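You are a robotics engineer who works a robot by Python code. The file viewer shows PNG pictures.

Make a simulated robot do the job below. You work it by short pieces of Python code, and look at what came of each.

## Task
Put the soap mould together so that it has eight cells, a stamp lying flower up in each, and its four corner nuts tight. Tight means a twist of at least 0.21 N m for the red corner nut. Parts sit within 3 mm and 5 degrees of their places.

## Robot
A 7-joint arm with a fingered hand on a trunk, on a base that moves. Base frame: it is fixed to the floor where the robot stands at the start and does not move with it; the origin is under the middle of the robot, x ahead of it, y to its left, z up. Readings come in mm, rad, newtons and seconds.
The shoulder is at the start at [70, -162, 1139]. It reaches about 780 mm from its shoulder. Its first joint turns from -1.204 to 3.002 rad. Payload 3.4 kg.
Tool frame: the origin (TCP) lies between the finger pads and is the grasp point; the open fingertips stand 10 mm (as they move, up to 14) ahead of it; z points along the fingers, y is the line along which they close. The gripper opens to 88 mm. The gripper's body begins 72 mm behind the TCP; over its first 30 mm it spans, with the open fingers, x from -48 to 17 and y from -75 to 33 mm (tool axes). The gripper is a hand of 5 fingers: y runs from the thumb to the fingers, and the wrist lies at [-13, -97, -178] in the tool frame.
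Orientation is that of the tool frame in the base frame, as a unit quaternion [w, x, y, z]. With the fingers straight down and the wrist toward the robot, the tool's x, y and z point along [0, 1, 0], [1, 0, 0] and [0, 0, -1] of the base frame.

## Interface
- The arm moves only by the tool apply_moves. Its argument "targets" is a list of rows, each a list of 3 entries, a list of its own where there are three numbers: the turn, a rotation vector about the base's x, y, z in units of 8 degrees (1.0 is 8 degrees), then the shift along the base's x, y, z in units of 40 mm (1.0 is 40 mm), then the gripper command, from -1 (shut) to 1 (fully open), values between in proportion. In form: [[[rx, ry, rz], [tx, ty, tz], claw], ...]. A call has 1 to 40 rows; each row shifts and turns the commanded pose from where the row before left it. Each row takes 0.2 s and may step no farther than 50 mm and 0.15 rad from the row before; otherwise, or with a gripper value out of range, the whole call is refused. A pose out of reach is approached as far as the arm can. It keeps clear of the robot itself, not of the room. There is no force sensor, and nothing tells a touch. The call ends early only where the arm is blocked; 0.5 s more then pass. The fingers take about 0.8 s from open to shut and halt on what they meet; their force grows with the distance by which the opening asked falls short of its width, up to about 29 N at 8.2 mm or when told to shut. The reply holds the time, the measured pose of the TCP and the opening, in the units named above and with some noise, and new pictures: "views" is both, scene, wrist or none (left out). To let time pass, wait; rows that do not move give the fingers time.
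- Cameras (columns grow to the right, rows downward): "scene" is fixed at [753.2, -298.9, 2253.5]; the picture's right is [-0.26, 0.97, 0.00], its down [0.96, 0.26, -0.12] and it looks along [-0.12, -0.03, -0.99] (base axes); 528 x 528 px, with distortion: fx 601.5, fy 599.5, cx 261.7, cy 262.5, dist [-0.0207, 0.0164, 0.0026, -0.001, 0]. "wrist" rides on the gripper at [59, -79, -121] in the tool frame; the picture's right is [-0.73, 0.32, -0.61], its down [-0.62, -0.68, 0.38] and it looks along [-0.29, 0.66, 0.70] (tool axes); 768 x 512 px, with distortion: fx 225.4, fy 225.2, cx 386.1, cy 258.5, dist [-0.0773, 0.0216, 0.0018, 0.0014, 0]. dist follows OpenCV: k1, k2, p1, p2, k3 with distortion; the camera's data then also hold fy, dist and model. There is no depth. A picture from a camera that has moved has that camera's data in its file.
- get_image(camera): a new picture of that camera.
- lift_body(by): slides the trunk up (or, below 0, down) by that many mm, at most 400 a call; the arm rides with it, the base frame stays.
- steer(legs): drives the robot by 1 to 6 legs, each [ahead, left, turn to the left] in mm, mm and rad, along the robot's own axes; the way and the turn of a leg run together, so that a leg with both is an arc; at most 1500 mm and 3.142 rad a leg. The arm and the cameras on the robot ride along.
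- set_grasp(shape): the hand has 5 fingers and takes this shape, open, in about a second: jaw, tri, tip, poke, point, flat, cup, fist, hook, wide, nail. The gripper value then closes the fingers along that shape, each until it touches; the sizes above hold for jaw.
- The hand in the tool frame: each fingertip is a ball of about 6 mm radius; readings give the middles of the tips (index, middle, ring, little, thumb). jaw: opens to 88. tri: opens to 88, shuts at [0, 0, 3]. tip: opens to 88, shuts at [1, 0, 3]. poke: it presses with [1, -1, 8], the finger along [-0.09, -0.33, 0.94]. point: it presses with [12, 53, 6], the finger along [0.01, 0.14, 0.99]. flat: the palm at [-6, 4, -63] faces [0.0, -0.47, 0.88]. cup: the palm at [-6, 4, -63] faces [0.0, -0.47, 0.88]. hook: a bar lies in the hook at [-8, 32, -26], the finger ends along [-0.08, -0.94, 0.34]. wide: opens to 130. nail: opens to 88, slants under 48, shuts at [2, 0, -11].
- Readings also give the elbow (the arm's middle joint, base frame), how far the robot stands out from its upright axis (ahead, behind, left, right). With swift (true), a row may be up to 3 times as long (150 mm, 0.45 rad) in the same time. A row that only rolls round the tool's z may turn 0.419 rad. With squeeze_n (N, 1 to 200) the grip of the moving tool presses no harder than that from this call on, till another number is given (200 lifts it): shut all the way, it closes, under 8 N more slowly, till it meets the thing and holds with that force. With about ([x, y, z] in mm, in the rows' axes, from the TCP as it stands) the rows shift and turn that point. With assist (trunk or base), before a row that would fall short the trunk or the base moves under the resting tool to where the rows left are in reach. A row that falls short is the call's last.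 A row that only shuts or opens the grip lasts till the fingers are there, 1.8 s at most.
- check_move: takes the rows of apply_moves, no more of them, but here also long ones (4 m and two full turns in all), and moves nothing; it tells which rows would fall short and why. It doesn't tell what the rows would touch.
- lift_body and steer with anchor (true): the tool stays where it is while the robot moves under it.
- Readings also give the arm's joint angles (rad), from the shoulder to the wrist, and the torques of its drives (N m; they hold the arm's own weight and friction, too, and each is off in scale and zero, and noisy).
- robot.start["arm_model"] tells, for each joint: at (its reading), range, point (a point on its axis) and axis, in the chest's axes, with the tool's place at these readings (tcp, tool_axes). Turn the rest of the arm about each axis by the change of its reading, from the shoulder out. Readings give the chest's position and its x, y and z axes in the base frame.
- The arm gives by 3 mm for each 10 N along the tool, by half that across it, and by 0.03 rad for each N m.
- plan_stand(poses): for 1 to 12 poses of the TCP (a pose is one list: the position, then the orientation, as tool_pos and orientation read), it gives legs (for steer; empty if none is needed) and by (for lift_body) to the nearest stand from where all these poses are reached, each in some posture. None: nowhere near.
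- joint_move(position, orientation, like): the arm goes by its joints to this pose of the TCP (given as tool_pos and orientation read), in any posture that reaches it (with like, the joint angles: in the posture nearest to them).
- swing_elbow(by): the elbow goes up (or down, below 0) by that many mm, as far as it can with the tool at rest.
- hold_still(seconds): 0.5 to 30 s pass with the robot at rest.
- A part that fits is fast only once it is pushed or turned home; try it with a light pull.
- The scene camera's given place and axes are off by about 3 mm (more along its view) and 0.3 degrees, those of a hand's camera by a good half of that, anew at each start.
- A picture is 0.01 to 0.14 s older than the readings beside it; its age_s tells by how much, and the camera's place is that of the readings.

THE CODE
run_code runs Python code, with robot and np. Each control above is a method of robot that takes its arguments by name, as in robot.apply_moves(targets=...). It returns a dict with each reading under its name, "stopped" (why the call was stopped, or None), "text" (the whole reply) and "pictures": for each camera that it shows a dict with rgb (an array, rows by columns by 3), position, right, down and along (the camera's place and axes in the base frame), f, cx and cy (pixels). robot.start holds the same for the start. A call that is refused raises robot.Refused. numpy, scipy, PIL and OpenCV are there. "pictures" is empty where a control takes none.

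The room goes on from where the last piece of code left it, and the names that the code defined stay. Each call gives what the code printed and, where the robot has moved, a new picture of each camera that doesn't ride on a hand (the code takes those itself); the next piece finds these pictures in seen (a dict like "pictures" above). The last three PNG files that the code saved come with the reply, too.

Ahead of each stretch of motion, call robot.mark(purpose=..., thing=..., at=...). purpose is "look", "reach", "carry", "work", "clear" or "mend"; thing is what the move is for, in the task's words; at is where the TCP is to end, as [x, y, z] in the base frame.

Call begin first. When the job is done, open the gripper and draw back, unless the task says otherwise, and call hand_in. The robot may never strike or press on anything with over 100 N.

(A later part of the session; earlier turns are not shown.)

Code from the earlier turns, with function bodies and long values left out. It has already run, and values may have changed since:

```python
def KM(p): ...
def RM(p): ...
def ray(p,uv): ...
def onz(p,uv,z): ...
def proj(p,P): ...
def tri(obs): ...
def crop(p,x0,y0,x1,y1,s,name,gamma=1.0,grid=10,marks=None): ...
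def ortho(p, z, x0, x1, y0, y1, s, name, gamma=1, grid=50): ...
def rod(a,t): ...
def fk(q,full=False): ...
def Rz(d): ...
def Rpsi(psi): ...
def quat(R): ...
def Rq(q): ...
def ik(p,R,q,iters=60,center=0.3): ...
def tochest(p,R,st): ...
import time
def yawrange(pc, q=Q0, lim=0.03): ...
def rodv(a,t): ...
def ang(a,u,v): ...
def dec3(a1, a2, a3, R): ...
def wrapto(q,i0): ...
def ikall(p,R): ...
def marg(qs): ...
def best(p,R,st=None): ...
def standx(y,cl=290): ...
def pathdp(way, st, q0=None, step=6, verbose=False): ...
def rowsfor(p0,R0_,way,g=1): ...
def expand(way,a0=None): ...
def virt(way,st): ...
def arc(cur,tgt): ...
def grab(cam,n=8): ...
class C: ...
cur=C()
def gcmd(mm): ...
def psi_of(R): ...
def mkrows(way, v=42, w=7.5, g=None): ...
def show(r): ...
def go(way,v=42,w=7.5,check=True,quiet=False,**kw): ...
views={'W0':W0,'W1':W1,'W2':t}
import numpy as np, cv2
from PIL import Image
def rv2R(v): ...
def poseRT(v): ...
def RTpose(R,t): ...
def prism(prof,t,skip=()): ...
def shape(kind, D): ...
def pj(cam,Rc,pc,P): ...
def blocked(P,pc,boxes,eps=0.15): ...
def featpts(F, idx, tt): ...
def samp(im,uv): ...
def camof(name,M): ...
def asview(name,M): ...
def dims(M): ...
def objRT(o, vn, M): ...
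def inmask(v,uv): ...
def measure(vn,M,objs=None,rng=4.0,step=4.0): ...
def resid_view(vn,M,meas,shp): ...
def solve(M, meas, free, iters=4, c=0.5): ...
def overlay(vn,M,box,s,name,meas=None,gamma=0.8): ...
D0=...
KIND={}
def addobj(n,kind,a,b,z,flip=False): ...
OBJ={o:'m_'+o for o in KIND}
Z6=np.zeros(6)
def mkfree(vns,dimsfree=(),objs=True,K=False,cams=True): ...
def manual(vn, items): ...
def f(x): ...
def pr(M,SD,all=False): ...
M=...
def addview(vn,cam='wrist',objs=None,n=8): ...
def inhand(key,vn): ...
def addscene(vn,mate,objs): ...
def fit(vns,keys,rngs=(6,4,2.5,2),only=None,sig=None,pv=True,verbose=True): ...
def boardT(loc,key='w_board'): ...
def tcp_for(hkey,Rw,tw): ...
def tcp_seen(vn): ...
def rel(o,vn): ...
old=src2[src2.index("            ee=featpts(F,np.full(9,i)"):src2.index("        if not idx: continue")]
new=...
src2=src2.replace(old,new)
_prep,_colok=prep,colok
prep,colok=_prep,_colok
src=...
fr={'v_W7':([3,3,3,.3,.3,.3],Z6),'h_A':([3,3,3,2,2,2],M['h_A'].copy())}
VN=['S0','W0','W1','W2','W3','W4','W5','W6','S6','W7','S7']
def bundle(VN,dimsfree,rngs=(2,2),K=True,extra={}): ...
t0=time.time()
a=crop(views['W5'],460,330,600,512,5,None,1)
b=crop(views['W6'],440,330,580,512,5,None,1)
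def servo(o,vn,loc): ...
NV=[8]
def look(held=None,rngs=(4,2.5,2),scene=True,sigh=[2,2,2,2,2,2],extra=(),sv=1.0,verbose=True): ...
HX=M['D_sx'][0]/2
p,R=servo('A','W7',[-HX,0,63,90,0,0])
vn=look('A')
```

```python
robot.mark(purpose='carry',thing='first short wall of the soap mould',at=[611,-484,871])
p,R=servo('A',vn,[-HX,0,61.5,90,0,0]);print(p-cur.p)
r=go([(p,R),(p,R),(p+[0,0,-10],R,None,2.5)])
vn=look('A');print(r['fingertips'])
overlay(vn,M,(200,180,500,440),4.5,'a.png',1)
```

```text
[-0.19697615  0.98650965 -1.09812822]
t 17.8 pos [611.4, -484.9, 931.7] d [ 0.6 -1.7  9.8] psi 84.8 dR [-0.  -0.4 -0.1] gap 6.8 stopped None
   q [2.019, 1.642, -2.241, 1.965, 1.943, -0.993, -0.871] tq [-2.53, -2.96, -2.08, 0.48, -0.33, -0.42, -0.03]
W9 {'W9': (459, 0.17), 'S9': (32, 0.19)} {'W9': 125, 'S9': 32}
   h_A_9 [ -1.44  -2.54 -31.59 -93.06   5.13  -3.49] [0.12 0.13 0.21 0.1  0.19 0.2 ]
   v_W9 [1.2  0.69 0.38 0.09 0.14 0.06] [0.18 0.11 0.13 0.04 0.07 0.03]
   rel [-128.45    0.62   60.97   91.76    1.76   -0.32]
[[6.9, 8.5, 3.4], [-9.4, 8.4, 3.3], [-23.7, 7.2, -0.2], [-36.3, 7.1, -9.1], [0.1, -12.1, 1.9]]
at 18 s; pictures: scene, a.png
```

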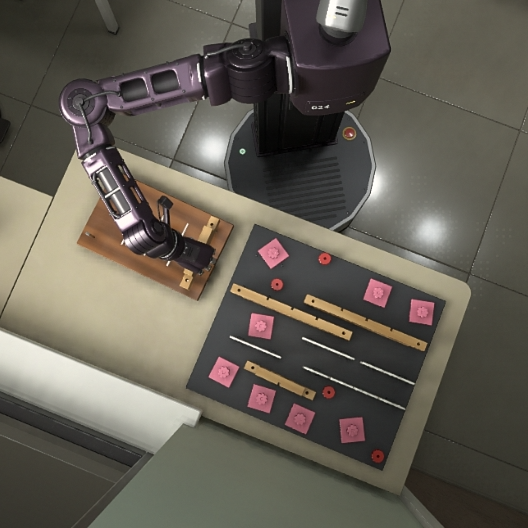

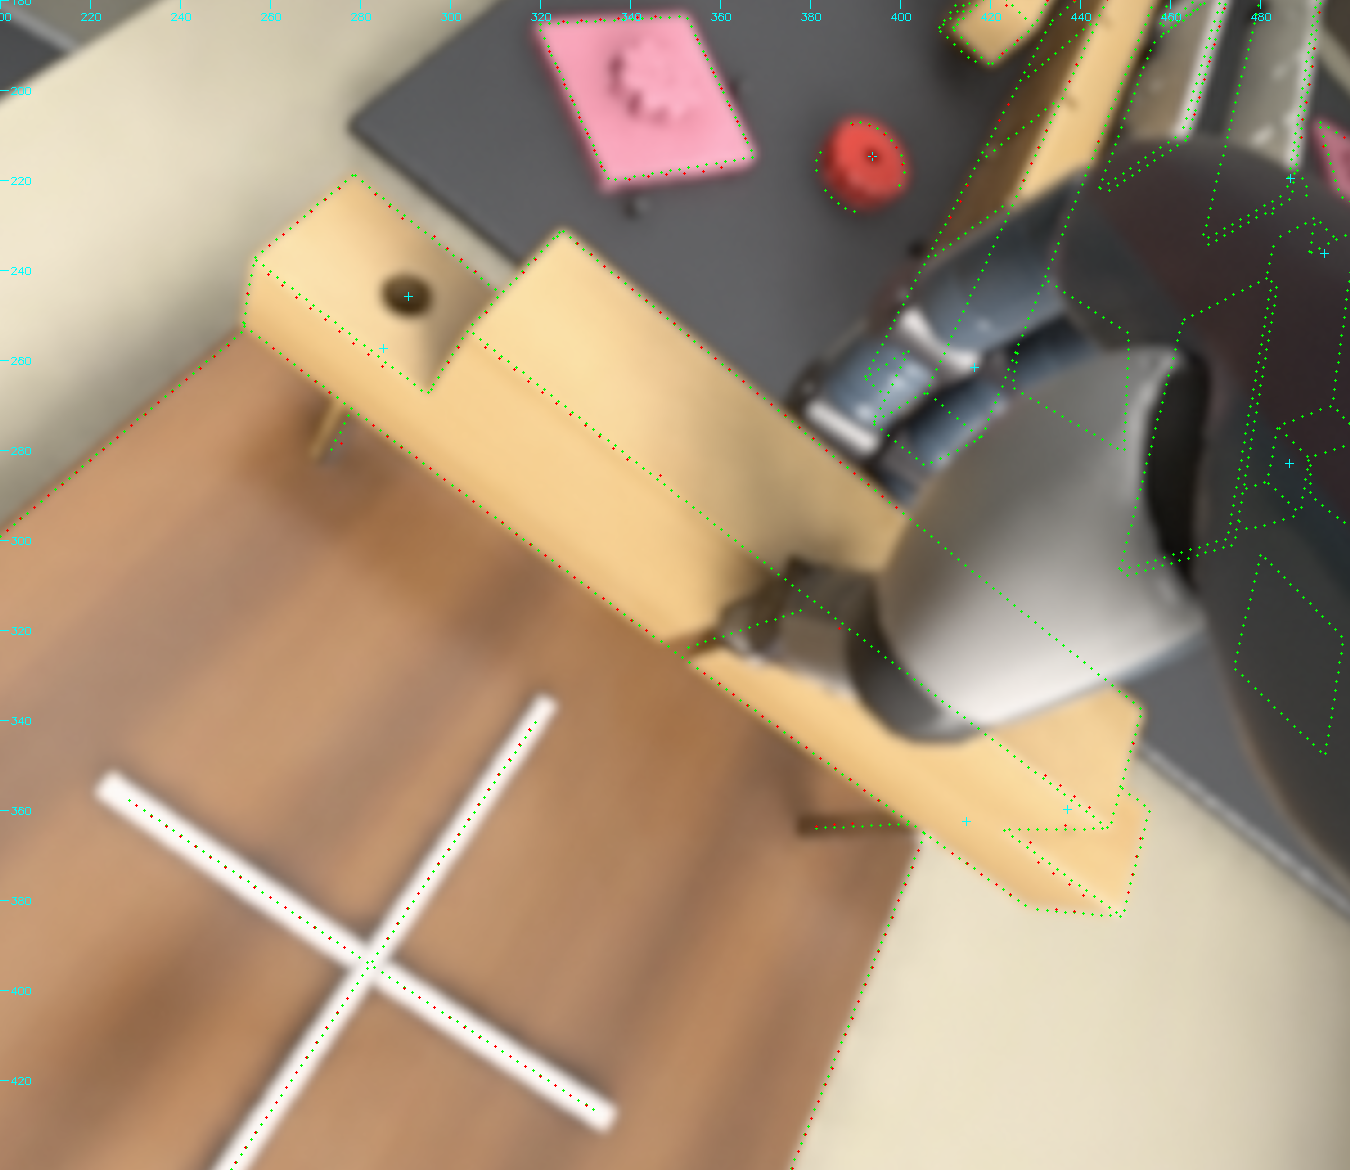

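```python
robot.mark(purpose='mend',thing='first short wall of the soap mould',at=[611,-484,935])
r=go([(cur.p+[0,0,13],cur.R,None,7)])
M['D_hs'][0]=61
vn=look('A');print(r['fingertips'])
def studstrip(vn,sx,sy,s=8,z0=-6,z1=70,key='w_board'):
    q=asview(vn,M);Rb,tb=poseRT(M[key]);P=tb+Rb@np.array([sx*M['D_sx'][0]/2,sy*M['D_sy'][0]/2,0])
    d=P-q['position'];n=np.array([-d[1],d[0],0]);n/=np.linalg.norm(n)
    a=np.arange(-8,8,1/s/1.5);z=np.arange(z1,z0,-1/s*1.3);A,Zz=np.meshgrid(a,z)
    uv=proj(q,P+A.reshape(-1,1)*n+Zz.reshape(-1,1)*np.array([0,0,1.])).astype(np.float32).reshape(A.shape+(2,))
    o=np.clip(cv2.remap(q['rgb'].astype(np.float32),uv[...,0],uv[...,1],cv2.INTER_CUBIC),0,255).astype(np.uint8).copy()
    for x in(-2.5,0,2.5):
        c=int(round((x+8)*s*1.5));o[::6,c]=(0,255,0)
    for zz in(0,45,60): o[int((z1-zz)*s/1.3),::6]=(0,255,255)
    nb=Rb.T@n
    cv2.putText(o,'%s %d %d'%(vn,sx,sy),(2,12),0,0.45,(0,0,255),1);cv2.putText(o,'n %.1f %.1f'%(nb[0],nb[1]),(2,28),0,0.45,(0,0,255),1)
    return o
rows_=[np.hstack([studstrip(v,-1,sy) for v in('W2','W3','W4','W6','W7','W8',vn,'S0')]) for sy in(-1,1)]
Image.fromarray(np.vstack(rows_)).save('a.png')
```

```text
t 18.7 pos [609.8, -484.2, 936.3] d [-1.  -1.   1.4] psi 84.9 dR [-0.1  0.1  0. ] gap 6.7 stopped None
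   q [2.021, 1.655, -2.22, 1.979, 1.939, -1.019, -0.855] tq [3.36, -4.08, 4.98, -0.19, 0.51, 0.42, -0.01]
W10 {'W10': (468, 0.17), 'S10': (33, 0.14)} {'W10': 128, 'S10': 33}
   h_A_10 [ -1.77  -1.59 -32.01 -92.65   4.34  -3.12] [0.11 0.12 0.2  0.09 0.19 0.19]
   v_W10 [ 1.12 -0.31  0.63  0.09  0.06  0.07] [0.18 0.12 0.14 0.04 0.07 0.03]
   rel [-127.78   -1.85   64.31   92.25    0.85    0.41]
[[8.2, 8.3, 3.0], [-9.4, 8.4, 3.3], [-23.7, 7.2, -0.2], [-35.4, 7.8, -9.3], [0.1, -12.1, 1.9]]
at 19 s; pictures: scene, a.png
```

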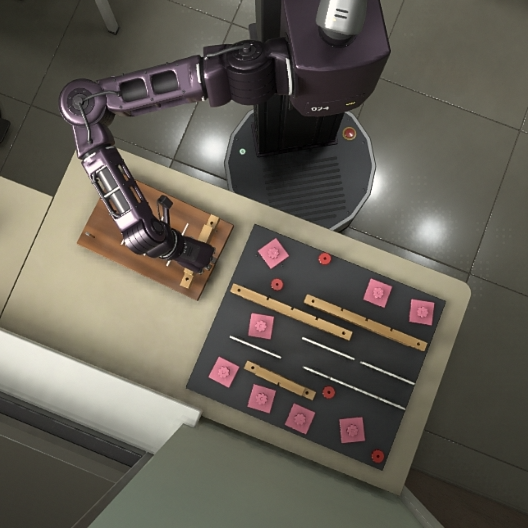

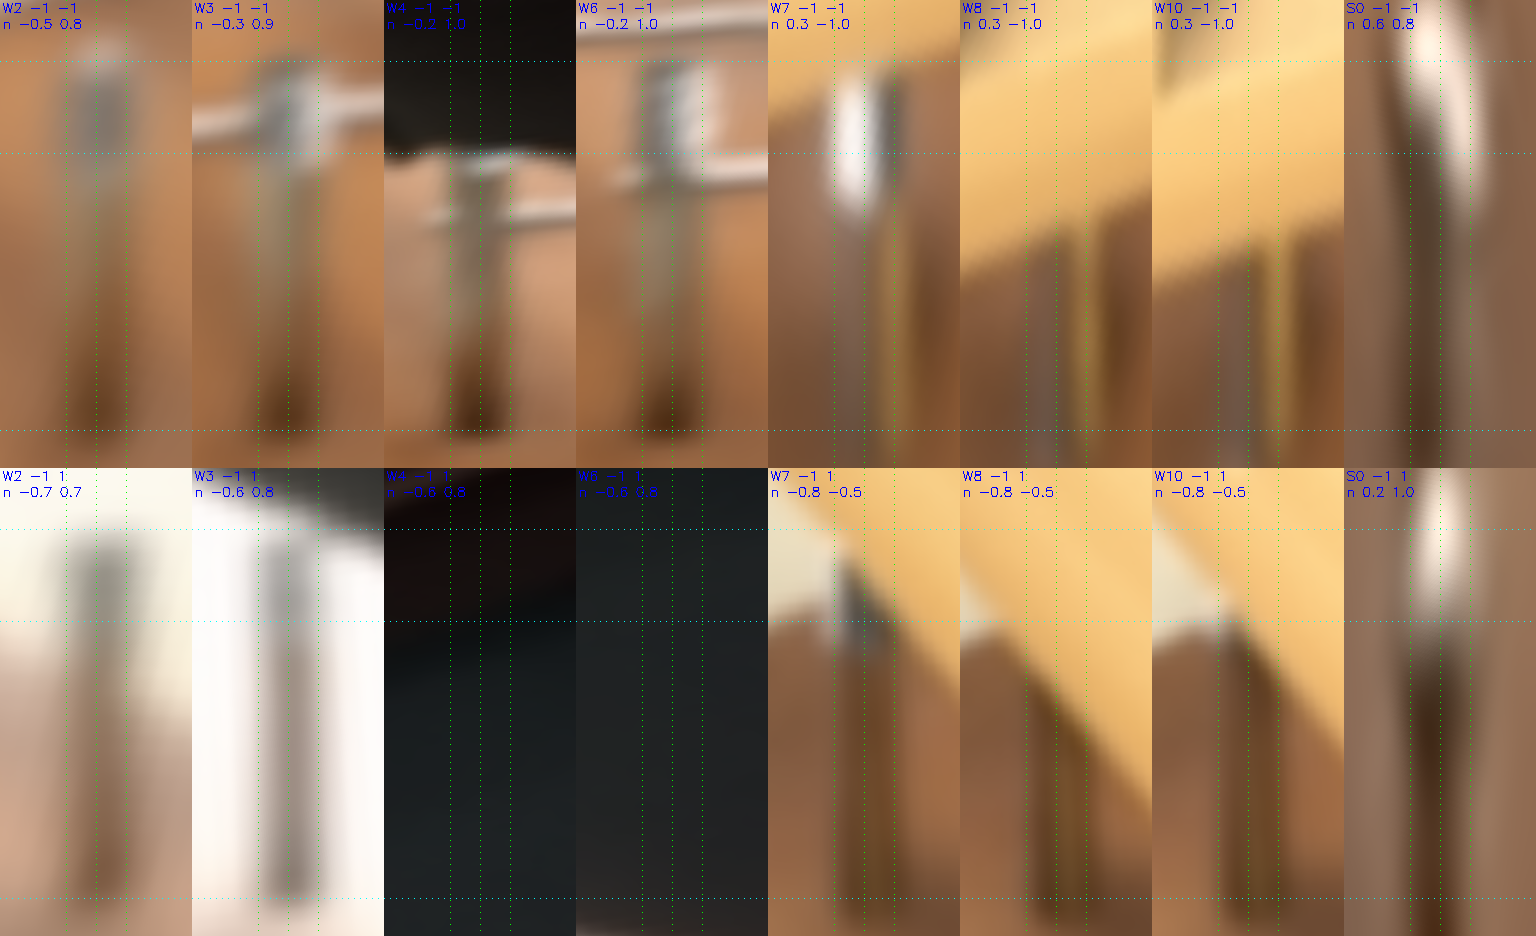

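```python
M['D_hs'][0]=60;M['D_ds'][0]=6
def cp(M): return {k:v.copy() for k,v in M.items()}
def ftype(o,a):
    F=shape(KIND[o],dims(M))[1];return np.array([F[int(i)][0] for i in a[:,0]])
for vn in('W8','W10'):
    sn='S'+vn[1:];k=views[vn]['objs']['A']
    mw=measure(vn,M,rng=2);ms=measure(sn,M,rng=1.2,objs=['A'])
    tb=ftype('board',mw['board']);ta=ftype('A',ms['A'])
    for nm,me,zl in[('all',{vn:mw,sn:ms},3.13),('ribs',{vn:{'A':mw['A'],'board':mw['board'][tb=='b']}},3.13),('edges+ribs',{vn:{'A':mw['A'],'board':mw['board'][tb!='s']}},3.13),('edges+ribs zl1.8',{vn:{'A':mw['A'],'board':mw['board'][tb!='s']}},1.8),('noboard',{vn:{o:a for o,a in mw.items() if o!='board'}},3.13)]:
        M2=cp(M);M['D_zl'][0]=zl
        SD,st=solve(M,me,{k:([2]*6,M[k].copy()),'v_'+vn:([1,1,1,.15,.15,.15],Z6)},c=.35);print(vn,nm,rel('A',vn).round(2),st);M=M2
    for nm,a in(('scene holes',ms['A'][ta=='h']),('scene all',ms['A'])):
        M2=cp(M);SD,st=solve(M,{sn:{'A':a}},{k:([5,5,0,5,0,0],M[k].copy())},c=.35);print(vn,nm,rel('A',vn).round(2),st);M=M2
    print(resid_view(sn,M,{'A':ms['A'][ta=='h']},{'short':shape('short',dims(M))[1]}))
```

```text
W8 all [-127.08    0.3    62.62   90.21   -0.4     0.15] {'W8': (471, 0.14), 'S8': (31, 0.1)}
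W8 ribs [-127.11    0.31   63.     90.21   -0.48    0.07] {'W8': (229, 0.07)}
W8 edges+ribs [-127.07    0.38   62.62   90.27   -0.49    0.21] {'W8': (345, 0.09)}
W8 edges+ribs zl1.8 [-127.13    0.11   62.43   90.24   -0.39    0.05] {'W8': (345, 0.09)}
W8 noboard [-126.8     0.25   63.52   90.21   -0.53    0.12] {'W8': (251, 0.19)}
W8 scene holes [-127.1     0.04   62.64   90.25   -0.4     0.15] {'S8': (4, 0.06)}
W8 scene all [-127.13    0.06   62.63   90.22   -0.4     0.14] {'S8': (31, 0.11)}
[-0.06188673  0.16186772 -0.05430211  0.04318095]
W10 all [-127.77   -1.86   64.31   92.24    0.84    0.41] {'W10': (467, 0.17), 'S10': (32, 0.15)}
W10 ribs [-127.86   -1.8    64.56   92.28    0.79    0.41] {'W10': (226, 0.08)}
W10 edges+ribs [-127.83   -1.75   64.26   92.34    0.79    0.56] {'W10': (342, 0.09)}
W10 edges+ribs zl1.8 [-127.87   -2.02   64.06   92.31    0.88    0.4 ] {'W10': (342, 0.1)}
W10 noboard [-128.24   -2.12   64.21   92.21    0.84    0.46] {'W10': (248, 0.19)}
W10 scene holes [-127.62   -2.15   64.34   92.17    0.85    0.4 ] {'S10': (4, 0.0)}
W10 scene all [-127.79   -2.16   64.33   92.22    0.85    0.41] {'S10': (32, 0.13)}
[-0.0296798   0.13858399  0.04478538  0.16984331]
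at 19 s; pictures: none, as the robot has not moved
```

```python
M['D_zl'][0]=1.9
fit(['W8'],[],rngs=(2,),verbose=False);fit(['W10','S10'],[views['W10']['objs']['A']],rngs=(2,),verbose=False)
def servo2(o,vh,vc,loc):
    pd,Rd=tcp_for(views[vh]['objs'][o],*boardT(loc,views[vh]['objs']['board']));ps,Rs=tcp_seen(vc);pc,Rc=views[vc]['cmd']
    return pc+pd-ps,Rd@Rs.T@Rc
TA=[-HX-0.1,-0.3,62.2,90,0,0]
p,R=servo2('A','W10','W8',TA);print(p-cur.p)
r=go([(p+[0,0,1.5],R),(p,R)])
vn=look('A');print(r['fingertips'])
```

```text
[ 0.74758462  0.5457789  -2.43271211]
t 19.4 pos [610.7, -484.2, 933.2] d [-0.9 -1.6  0.8] psi 82.8 dR [-0.1 -0.   0. ] gap 6.7 stopped None
   q [2.012, 1.653, -2.218, 1.991, 1.901, -0.998, -0.799] tq [3.53, -4.61, 4.78, -0.44, 0.5, 0.46, -0.01]
W11 {'W11': (467, 0.13), 'S11': (33, 0.14)} {'W11': 125, 'S11': 33}
   h_A_11 [ -1.93  -1.67 -31.64 -92.61   4.57  -3.02] [0.12 0.13 0.23 0.09 0.19 0.2 ]
   v_W11 [ 0.78  0.12  0.75  0.12 -0.09  0.03] [0.17 0.11 0.12 0.04 0.07 0.02]
   rel [-128.38   -0.93   62.63   90.27    0.31    0.14]
[[8.2, 8.3, 3.0], [-9.4, 8.4, 3.3], [-23.7, 7.2, -0.2], [-35.4, 7.8, -9.3], [0.1, -12.1, 1.9]]
at 19 s; pictures: scene
```

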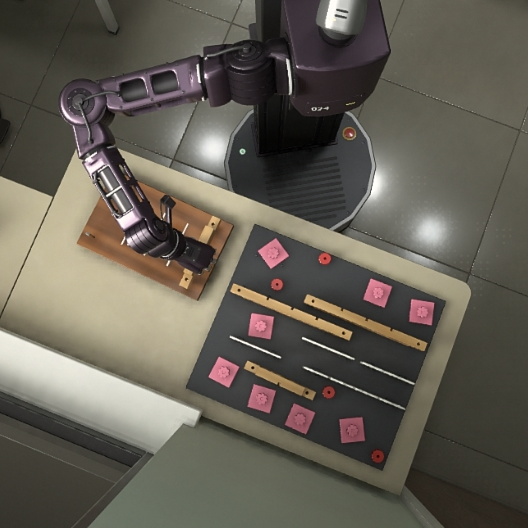

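```python
Rb,_=poseRT(M['w_board'])
p=cur.p+Rb@np.array([0,0.3,-1]);R=Rz(-0.25)@cur.R
r=go([(p,R),(p+[0,0,-4],R,None,1.4)])
vn=look('A');print(r['fingertips'])
```

```text
t 20.4 pos [611.4, -483.6, 928.3] d [-0.5 -0.9  0.9] psi 82.2 dR [-0.1  0.1 -0.3] gap 6.7 stopped None
   q [2.002, 1.653, -2.225, 1.99, 1.897, -0.979, -0.799] tq [3.61, -3.83, 4.91, -0.16, 0.41, 0.45, 0.0]
W12 {'W12': (463, 0.13), 'S12': (31, 0.16)} {'W12': 128, 'S12': 31}
   h_A_12 [ -1.8   -1.63 -31.95 -92.63   4.41  -3.05] [0.12 0.12 0.21 0.09 0.19 0.18]
   v_W12 [-0.07  0.63  1.18  0.11 -0.04 -0.01] [0.17 0.11 0.13 0.04 0.07 0.03]
   rel [-127.74   -0.8    57.28   89.75    0.17    0.15]
[[8.2, 8.3, 3.0], [-9.4, 8.4, 3.3], [-23.7, 7.2, -0.2], [-35.4, 7.8, -9.3], [0.1, -12.1, 1.9]]
at 20 s; pictures: scene
```

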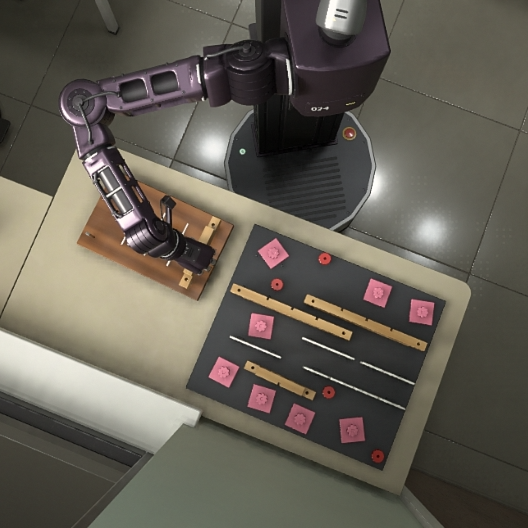

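```python
def down(dz,step=15,v=5,tol=3.2,**kw):
    n=int(np.ceil(dz/step))
    for i in range(n):
        r=go([(cur.p+[0,0,-dz/n],cur.R,None,v)],**kw)
        if r is None or r['stopped'] or r['tool_pos'][2]-cur.p[2]>tol: print('HELD UP');return False
    return True
p,R=servo('A',vn,[-HX,-0.3,57.3,90,0,0]);
go([(cur.p+(p-cur.p)*0.7+[0,0,-5],R,None,5)])
ok=down(52.5)
vn=look('A');print(cur.r['fingertips'])
overlay(vn,M,(200,180,500,440),4.5,'a.png',1)
```

```text
t 21.2 pos [611.9, -484.9, 922.4] d [-0.3 -2.6 -0. ] psi 82.9 dR [-0.1  0.1  0.2] gap 6.7 stopped None
   q [1.99, 1.642, -2.234, 1.988, 1.892, -0.962, -0.808] tq [3.45, -4.6, 4.64, 0.08, 0.36, 0.46, 0.08]
t 22.3 pos [611.7, -483.2, 910.0] d [-0.5 -0.9  0.7] psi 82.9 dR [-0.1  0.1  0.2] gap 6.7 stopped None
   q [1.96, 1.625, -2.26, 1.972, 1.897, -0.911, -0.834] tq [4.3, -3.25, 4.93, -0.03, 0.37, 0.34, 0.05]
t 23.4 pos [611.6, -484.4, 896.6] d [-0.6 -2.1  0.4] psi 82.9 dR [-0.2  0.2  0.2] gap 6.7 stopped None
   q [1.929, 1.607, -2.285, 1.957, 1.904, -0.859, -0.86] tq [4.33, -3.03, 4.81, 0.07, 0.34, 0.29, 0.05]
t 24.2 pos [611.4, -484.9, 882.5] d [-0.8 -2.6 -0.6] psi 82.9 dR [-0.1  0.1  0.2] gap 6.7 stopped None
   q [1.897, 1.587, -2.307, 1.939, 1.916, -0.805, -0.89] tq [3.92, -3.33, 4.54, -0.36, 0.4, 0.36, -0.03]
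t 25.1 pos [610.9, -484.6, 871.8] d [-1.3 -2.3  1.9] psi 82.8 dR [-0.3  0.1  0. ] gap 6.7 stopped None
   q [1.864, 1.564, -2.327, 1.92, 1.934, -0.756, -0.918] tq [2.97, -3.14, 3.26, -0.58, 0.18, 0.58, -0.11]
W13 {'W13': (460, 0.15), 'S13': (26, 0.12)} {'W13': 121, 'S13': 26}
   h_A_13 [ -1.82  -1.67 -31.84 -92.33   4.78  -3.1 ] [0.12 0.13 0.2  0.1  0.19 0.2 ]
   v_W13 [ 0.35 -0.23 -0.5   0.21 -0.02 -0.1 ] [0.1  0.07 0.09 0.03 0.06 0.03]
   rel [-128.13   -0.74    0.72   90.43    0.28   -0.14]
[[8.2, 8.3, 3.0], [-9.4, 8.4, 3.3], [-23.7, 7.2, -0.2], [-36.0, 7.3, -9.3], [0.1, -12.1, 1.9]]
at 25 s; pictures: scene, a.png
```

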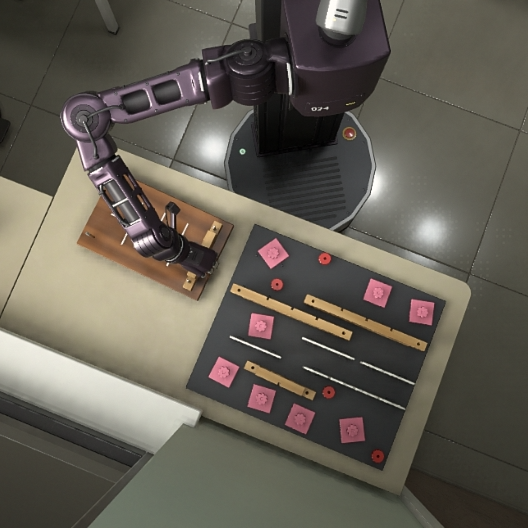

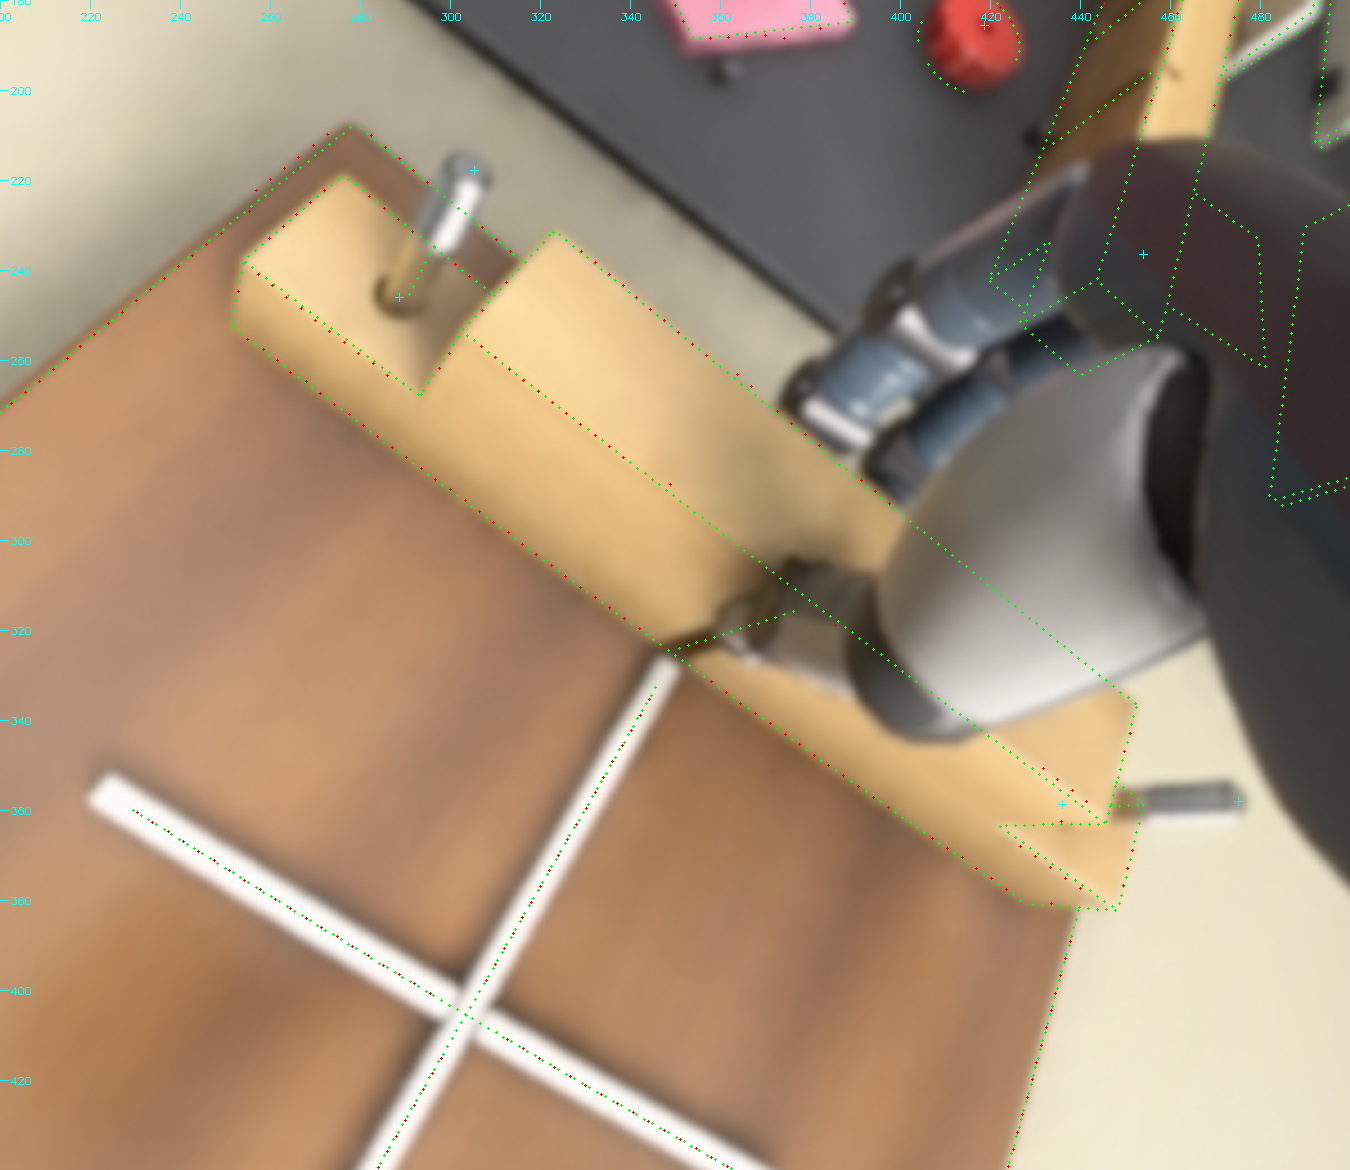

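```python
robot.mark(purpose='clear',thing='first short wall of the soap mould',at=[611,-484,935])
r=go([(cur.p+[0,-1,1],cur.R,gcmd(44))]+[(cur.p+[0,-1,1],cur.R)]*2+[(cur.p+[0,-1,60],cur.R,None,20)])
M['b_A']=rel('A',vn);M['b_A'][[2,4,5]]=0;OBJ['A']='b_A'
vn=look(None,extra=[('A',[2,2,0,2,0,0])]);vA=vn
pB=M['m_B'].copy();psi=pB[3]-90
tB=np.array([pB[0],pB[1],0])+Rpsi(psi)[:,0]*2
robot.mark(purpose='reach',thing='second short wall of the soap mould',at=[round(tB[0]),round(tB[1]),860])
r=go([([660,-420,975],60),([800,-275,965],0),(tB+[0,0,915],psi,gcmd(44))],v=38,w=7.5)
vn=look(None,extra=[('B',[3,3,0,2,0,0])])
overlay(vn,M,(130,100,560,512),3.2,'a.png',1);overlay(vA,M,(150,150,520,512),3.4,'b.png',1)
```

```text
t 26.8 pos [610.9, -485.0, 931.2] d [-1.3 -1.7  1.3] psi 82.9 dR [-0.1  0.1  0.2] gap 45.1 stopped None
   q [1.944, 1.651, -2.162, 1.993, 1.897, -0.986, -0.801] tq [3.23, -3.97, 4.38, -0.59, 0.47, 0.41, -0.02]
W14 {'W14': (308, 0.25), 'S14': (12, 0.23)} {'W14': 0, 'S14': 0}
   v_W14 [-0.38  0.86 -0.13  0.08  0.06 -0.04] [0.2  0.33 0.17 0.05 0.09 0.03]
   b_A [-127.73    0.43    0.     91.84    0.      0.  ] [0.29 0.28 0.   0.21 0.   0.  ]
t 30.5 pos [840.4, -240.4, 916.0] d [-0.6 -0.7  1. ] psi -9.5 dR [0.1 0.4 0.1] gap 43.8 stopped None
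   q [1.56, 0.489, -1.902, 1.147, 1.026, -1.127, 1.497] tq [14.5, 1.02, 3.75, -1.34, -0.43, 0.18, 0.07]
W15 {'W15': (634, 0.27), 'S15': (23, 0.07)} {'W15': 0, 'S15': 0}
   v_W15 [ 0.06 -0.32  1.42 -0.04 -0.05 -0.03] [0.07 0.16 0.09 0.05 0.04 0.02]
   m_B [ 840.73 -241.54    0.     80.42    0.      0.  ] [0.09 0.14 0.   0.09 0.   0.  ]
at 31 s; pictures: scene, a.png, b.png
```

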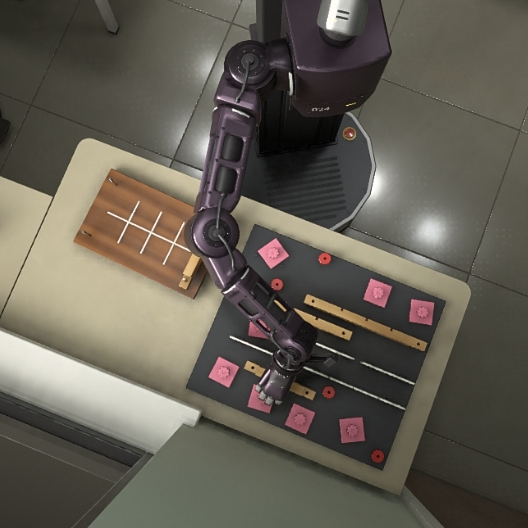

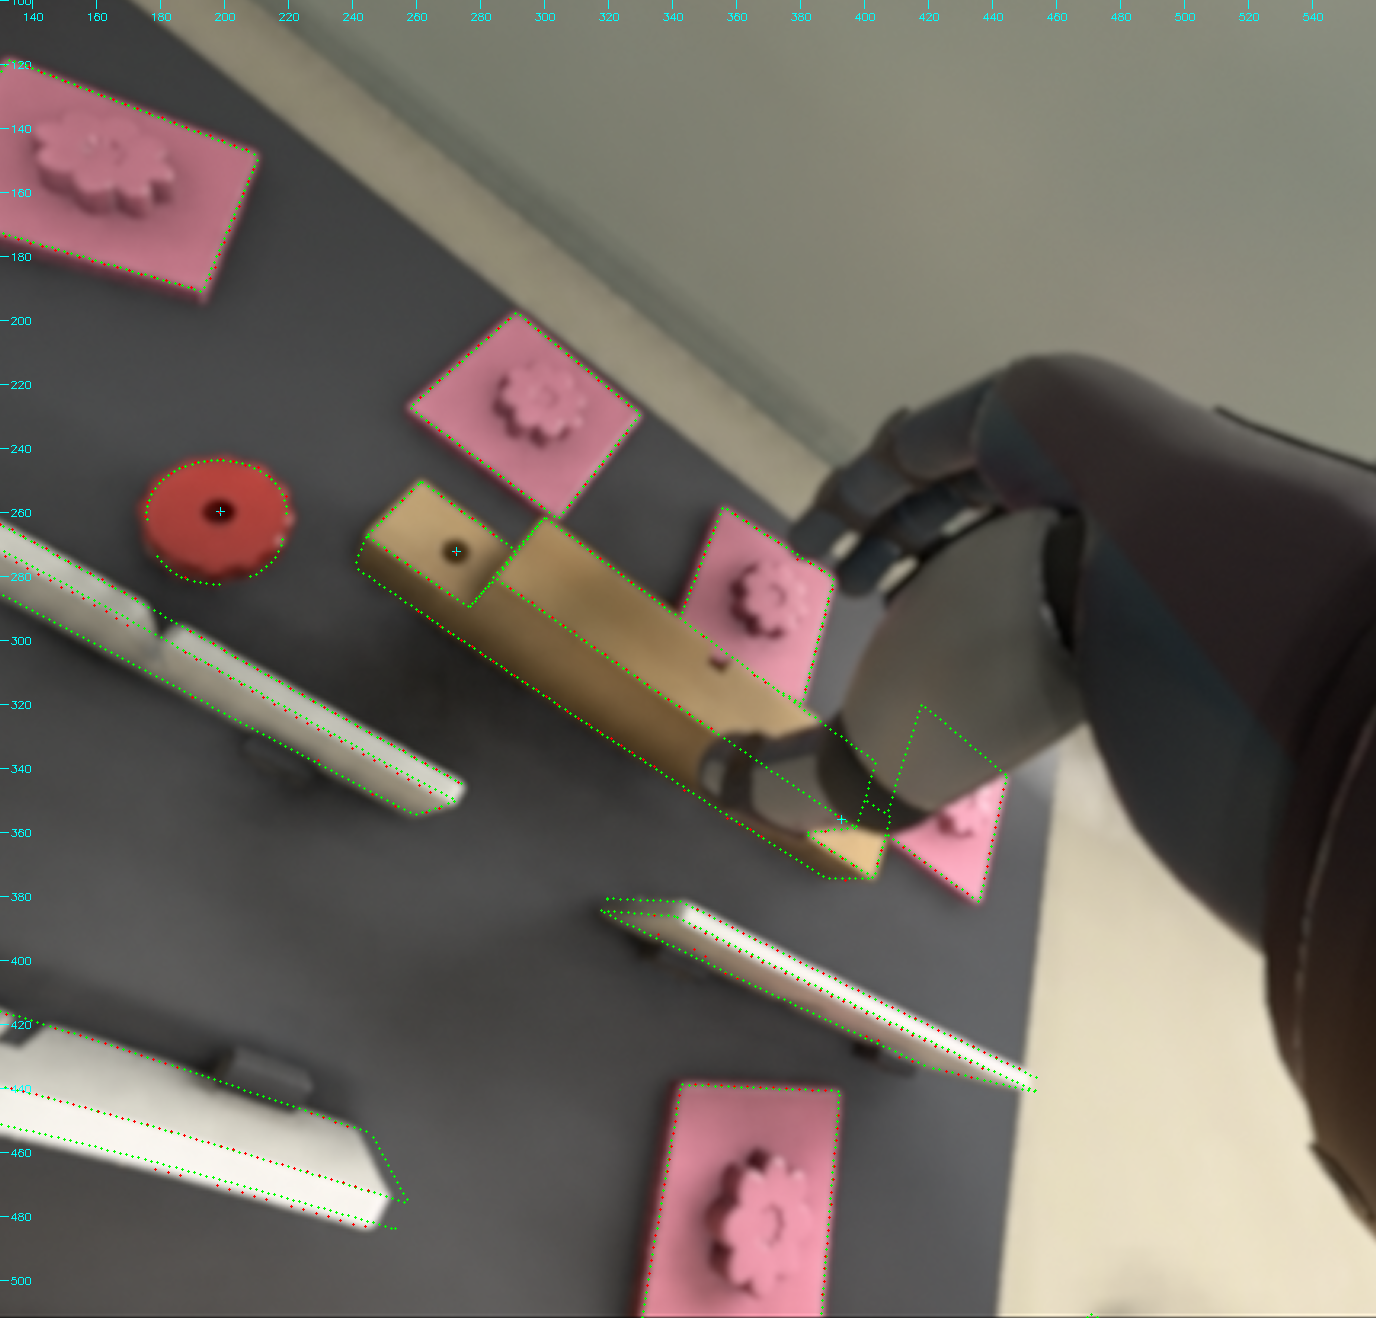

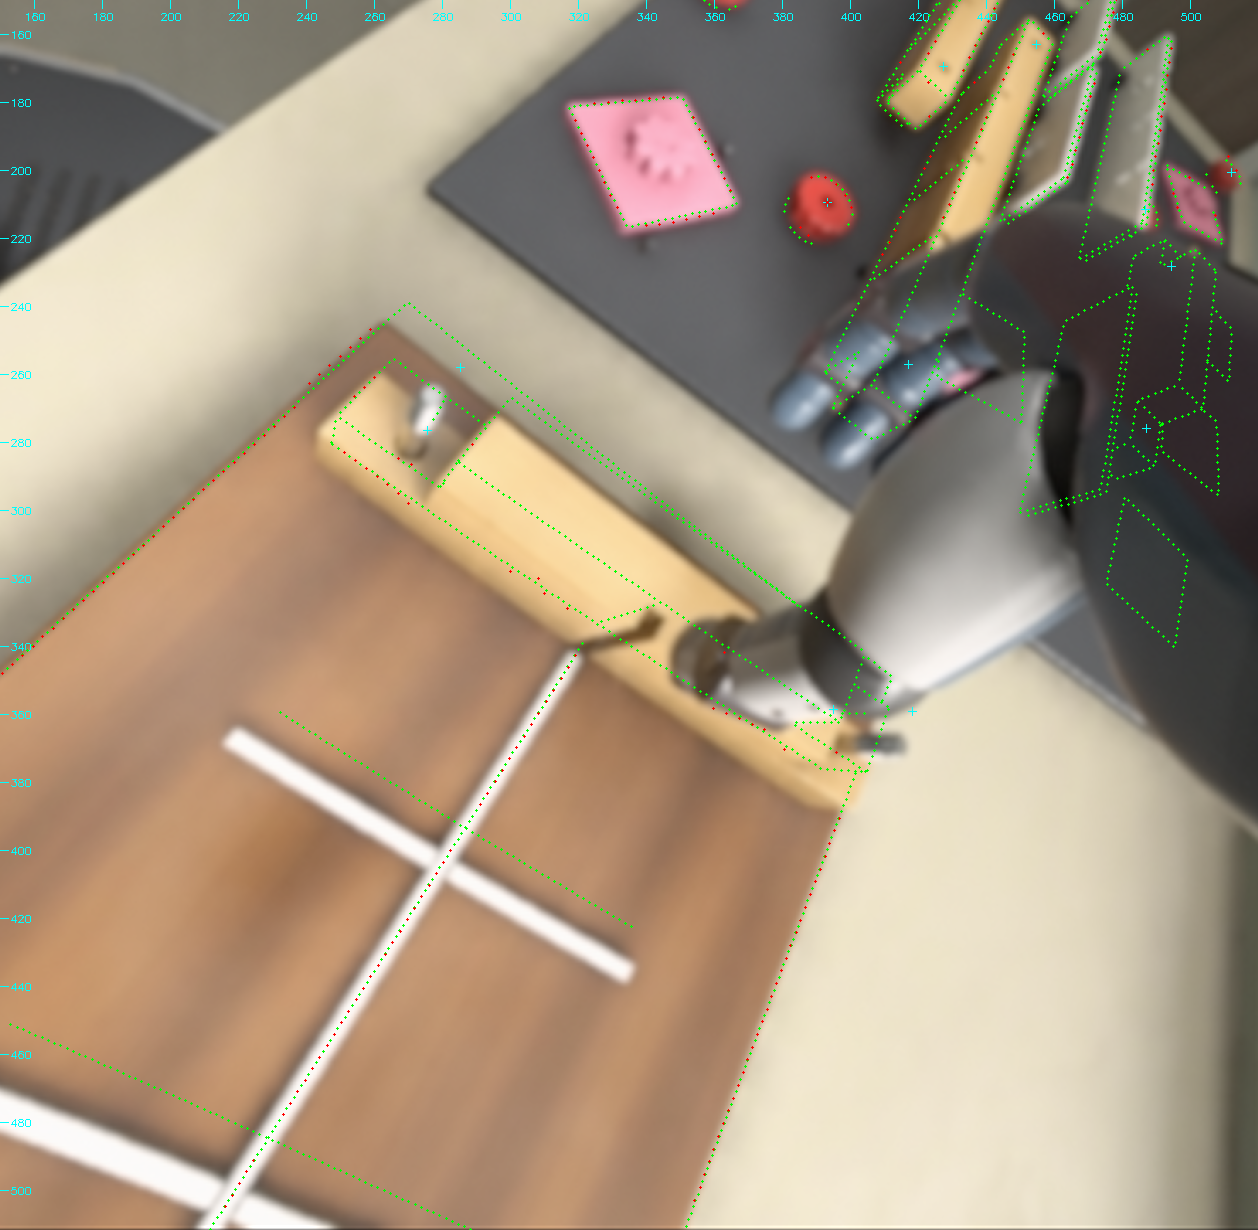

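```python
old=src2[src2.index("            g=np.arange(-rng-4,rng+4.01,0.25)"):src2.index("            if f[0] in'ecp':\n")]
new='''            hw=f[3]*px/2 if f[0]=='b' else 0
            g=np.arange(-np.ceil(rng+4+hw),np.ceil(rng+4+hw)+.01,0.25)
            tv=np.array([n[1],-n[0]])
            pr=samp(im,uv[j]+g[None,:,None]*n+ts[:,None,None]*tv);I=pr.mean(0);inr=np.abs(g)<=rng
            if f[0]=='b' and hw>1.4:
                d=np.gradient(I[:,2],0.25);k_=int(round(hw/0.25));scb=np.roll(d,k_)-np.roll(d,-k_);scb[~inr]=-1;a=scb.argmax();ee=[]
                for sg,c0 in((1,a-k_),(-1,a+k_)):
                    lo_=max(1,c0-8);b_=lo_+(sg*d[lo_:min(len(d)-1,c0+9)]).argmax();y0,y1,y2=sg*d[b_-1:b_+2]
                    if y1<12 or y1<y0 or y1<y2: break
                    ee.append(g[b_]+0.125*(y0-y2)/(y0-2*y1+y2-1e-9))
                if len(ee)==2 and I[a,2]>60 and np.linalg.norm(pr[-1]-pr[0],axis=1).max()<40: out.append((o,idx[j],tt[j],*(uv[j]+np.mean(ee)*n),*n,1.0))
                continue
            if f[0]=='s': continue
'''
src2=src2.replace(old,new)
_prep,_colok=prep,colok
exec(src2);prep,colok=_prep,_colok
M['w_board2']=M['w_board'].copy();Rb,_=poseRT(M['w_board']);M['w_board2'][:3]+=Rb@np.array([10,0,0])
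OBJ['board']='w_board2';M['b_A'][:]=[-HX,-0.5,0,90,0,0]
for vn in('W14','S14','W15','S15'): views[vn]['objs']['board']='w_board2'
M['v_W14'][:]=0
fit(['W14','S14'],['w_board2','b_A'],sig={'w_board2':[5,5,0,2,0,0],'b_A':[1,1,0,1,0,0]},rngs=(5,3,2))
for k in('w_board','w_board2'): M[k+'_bak']=M[k].copy()
VN=['S0','W2','W3','W4','W5','W6','S6','W7','S7','W8','S8','W12','S12','W13','S13','W14','S14','W15']
# walls' 'sx','sy' are shared with the studs
t0=time.time();M['D_td'][0]=4;M['D_Ld'][0]=125
me,SD=bundle(VN,[d for d in D0 if d not in('rf','hf','hs','ds','mx','my')]+['zl'],extra={'w_A5':([3,3,3,2,2,2],M['w_A5'].copy()),'b_A':([1,1,0,1,0,0],M['b_A'].copy())});print(time.time()-t0)
for v in('W8','W12','W13'): print(v,rel('A',v).round(2))
overlay('W14',M,(150,150,520,512),3.4,'b.png',1)
rows_=[np.hstack([studstrip(v,-1,sy,key=views[v]['objs']['board']) for v in('W3','W4','W6','W7','W8','W13','W14','S0')]) for sy in(-1,1)]
Image.fromarray(np.vstack(rows_)).save('a.png')
```

```text
{'W14': (391, 0.14), 'S14': (786, 0.1)}
   w_board2 [ 586.39 -624.3   839.8  -100.41    0.      0.  ] [0.12 0.11 0.   0.05 0.   0.  ]
   b_A [-128.44    0.1     0.     90.09    0.      0.  ] [0.12 0.22 0.   0.11 0.   0.  ]
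   v_W14 [-0.17  0.25 -0.01  0.06  0.04 -0.01] [0.19 0.16 0.14 0.04 0.07 0.03]
    W14 {'A': 73, 'board': 192}
    S14 {'A': 26, 'board': 102}
{'S0': (876, 0.09), 'W2': (295, 0.16), 'W3': (585, 0.16), 'W4': (867, 0.13), 'W5': (744, 0.11), 'W6': (690, 0.13), 'S6': (844, 0.09), 'W7': (471, 0.13), 'S7': (771, 0.09), 'W8': (454, 0.12), 'S8': (779, 0.09), 'W12': (454, 0.12), 'S12': (778, 0.09), 'W13': (463, 0.12), 'S13': (787, 0.09), 'W14': (393, 0.14), 'S14': (785, 0.09), 'W15': (674, 0.17)}
t=19.68(0.1) h=47.23(0.2) lap=23.26(0.2) Ls=172.11(0.3) Ll=292.44(0.5) sx=256.72(0.4) sy=136.23(0.3) pitch=60.18(0.1) Ld=127.00(0.3) LD=244.66(0.5) td=3.81(0.0) hd=44.67(0.2) a=52.78(0.1) ha=5.86(0.2) rn=13.02(0.1) hn=14.22(0.2) bx=320.21(0.7) by=197.71(0.4) bh=18.44(0.2) zm=828.43(1.4) al=116.97(0.3) as=56.71(0.1) zl=2.71(0.2)
   scene [-2.79  0.06  1.12 -0.33 -0.46 -0.04] [1.47 1.56 5.06 0.11 0.09 0.1 ]
   hand [-0.65 -0.22 -0.86 -0.08 -0.14 -0.01] [0.9  0.8  1.1  0.08 0.08 0.08]
   Ks [ 0.19 -2.64  2.14  0.5 ] [0.39 1.13 1.23 0.45]
   Kw [ 0.06 -0.19 -0.26  0.12] [0.1  0.26 0.23 0.04]
   w_board [ 587.87 -615.87  839.64 -100.17    0.      0.  ] [0.65 0.67 1.44 0.11 0.   0.  ]
   v_W2 [-0.15 -0.31 -0.36 -0.06  0.13 -0.04] [0.56 0.54 0.55 0.06 0.08 0.06]
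   v_W3 [ 0.2  -0.01 -0.77 -0.    0.08  0.02] [0.35 0.35 0.31 0.05 0.07 0.04]
   v_W4 [ 0.51 -0.45  0.03 -0.01  0.03  0.  ] [0.32 0.33 0.24 0.05 0.05 0.04]
   h_A [ -1.67  -2.62 -32.28 -95.24   3.75  -3.49] [0.24 0.21 0.42 0.09 0.24 0.18]
   v_W5 [-0.74  0.51 -0.51  0.01 -0.05  0.09] [0.34 0.33 0.27 0.05 0.05 0.05]
   v_W6 [-0.26  0.41 -0.18 -0.05  0.05  0.06] [0.33 0.34 0.24 0.05 0.05 0.04]
   w_A5 [ 584.9  -200.34  828.47  -99.59   -0.3     0.05] [0.57 0.53 1.46 0.21 0.24 0.3 ]
   v_W7 [-0.55 -0.11  0.35  0.03  0.02 -0.03] [0.35 0.33 0.28 0.06 0.07 0.04]
   h_A6 [ -1.68  -2.41 -31.93 -94.34   4.47  -3.29] [0.24 0.18 0.41 0.09 0.21 0.18]
   h_A_8 [ -1.66  -2.52 -32.34 -94.86   3.73  -3.35] [0.23 0.2  0.41 0.09 0.23 0.19]
   v_W8 [ 0.27  0.63 -0.58  0.09  0.03 -0.01] [0.34 0.33 0.26 0.05 0.07 0.04]
   h_A_12 [ -1.65  -1.61 -32.22 -92.67   4.46  -3.17] [0.23 0.2  0.42 0.09 0.22 0.2 ]
   v_W12 [ 0.01  0.22  1.29  0.01 -0.01 -0.01] [0.34 0.32 0.26 0.05 0.07 0.05]
   h_A_13 [ -1.71  -1.66 -32.02 -92.37   4.82  -3.22] [0.23 0.19 0.39 0.1  0.2  0.2 ]
   v_W13 [ 0.38 -0.63 -0.45  0.11  0.03 -0.09] [0.32 0.32 0.27 0.05 0.07 0.04]
   b_A [-128.62    0.22    0.     90.04    0.      0.  ] [0.28 0.23 0.   0.11 0.   0.  ]
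   v_W14 [-0.11  0.03  0.21 -0.05  0.07  0.  ] [0.35 0.37 0.33 0.07 0.08 0.05]
   v_W15 [ 0.41 -0.13  1.   -0.09 -0.01 -0.02] [0.47 0.49 0.26 0.06 0.06 0.05]
   w_board2 [ 586.56 -624.96  839.89 -100.31    0.      0.  ] [0.67 0.7  1.48 0.12 0.   0.  ]
48.191835165023804
W8 [-127.39    0.22   62.53   90.21   -0.34    0.07]
W12 [-128.     -0.76   57.29   89.73    0.14    0.12]
W13 [-128.37   -0.74    0.76   90.43    0.23   -0.16]
at 31 s; pictures: b.png, a.png
```

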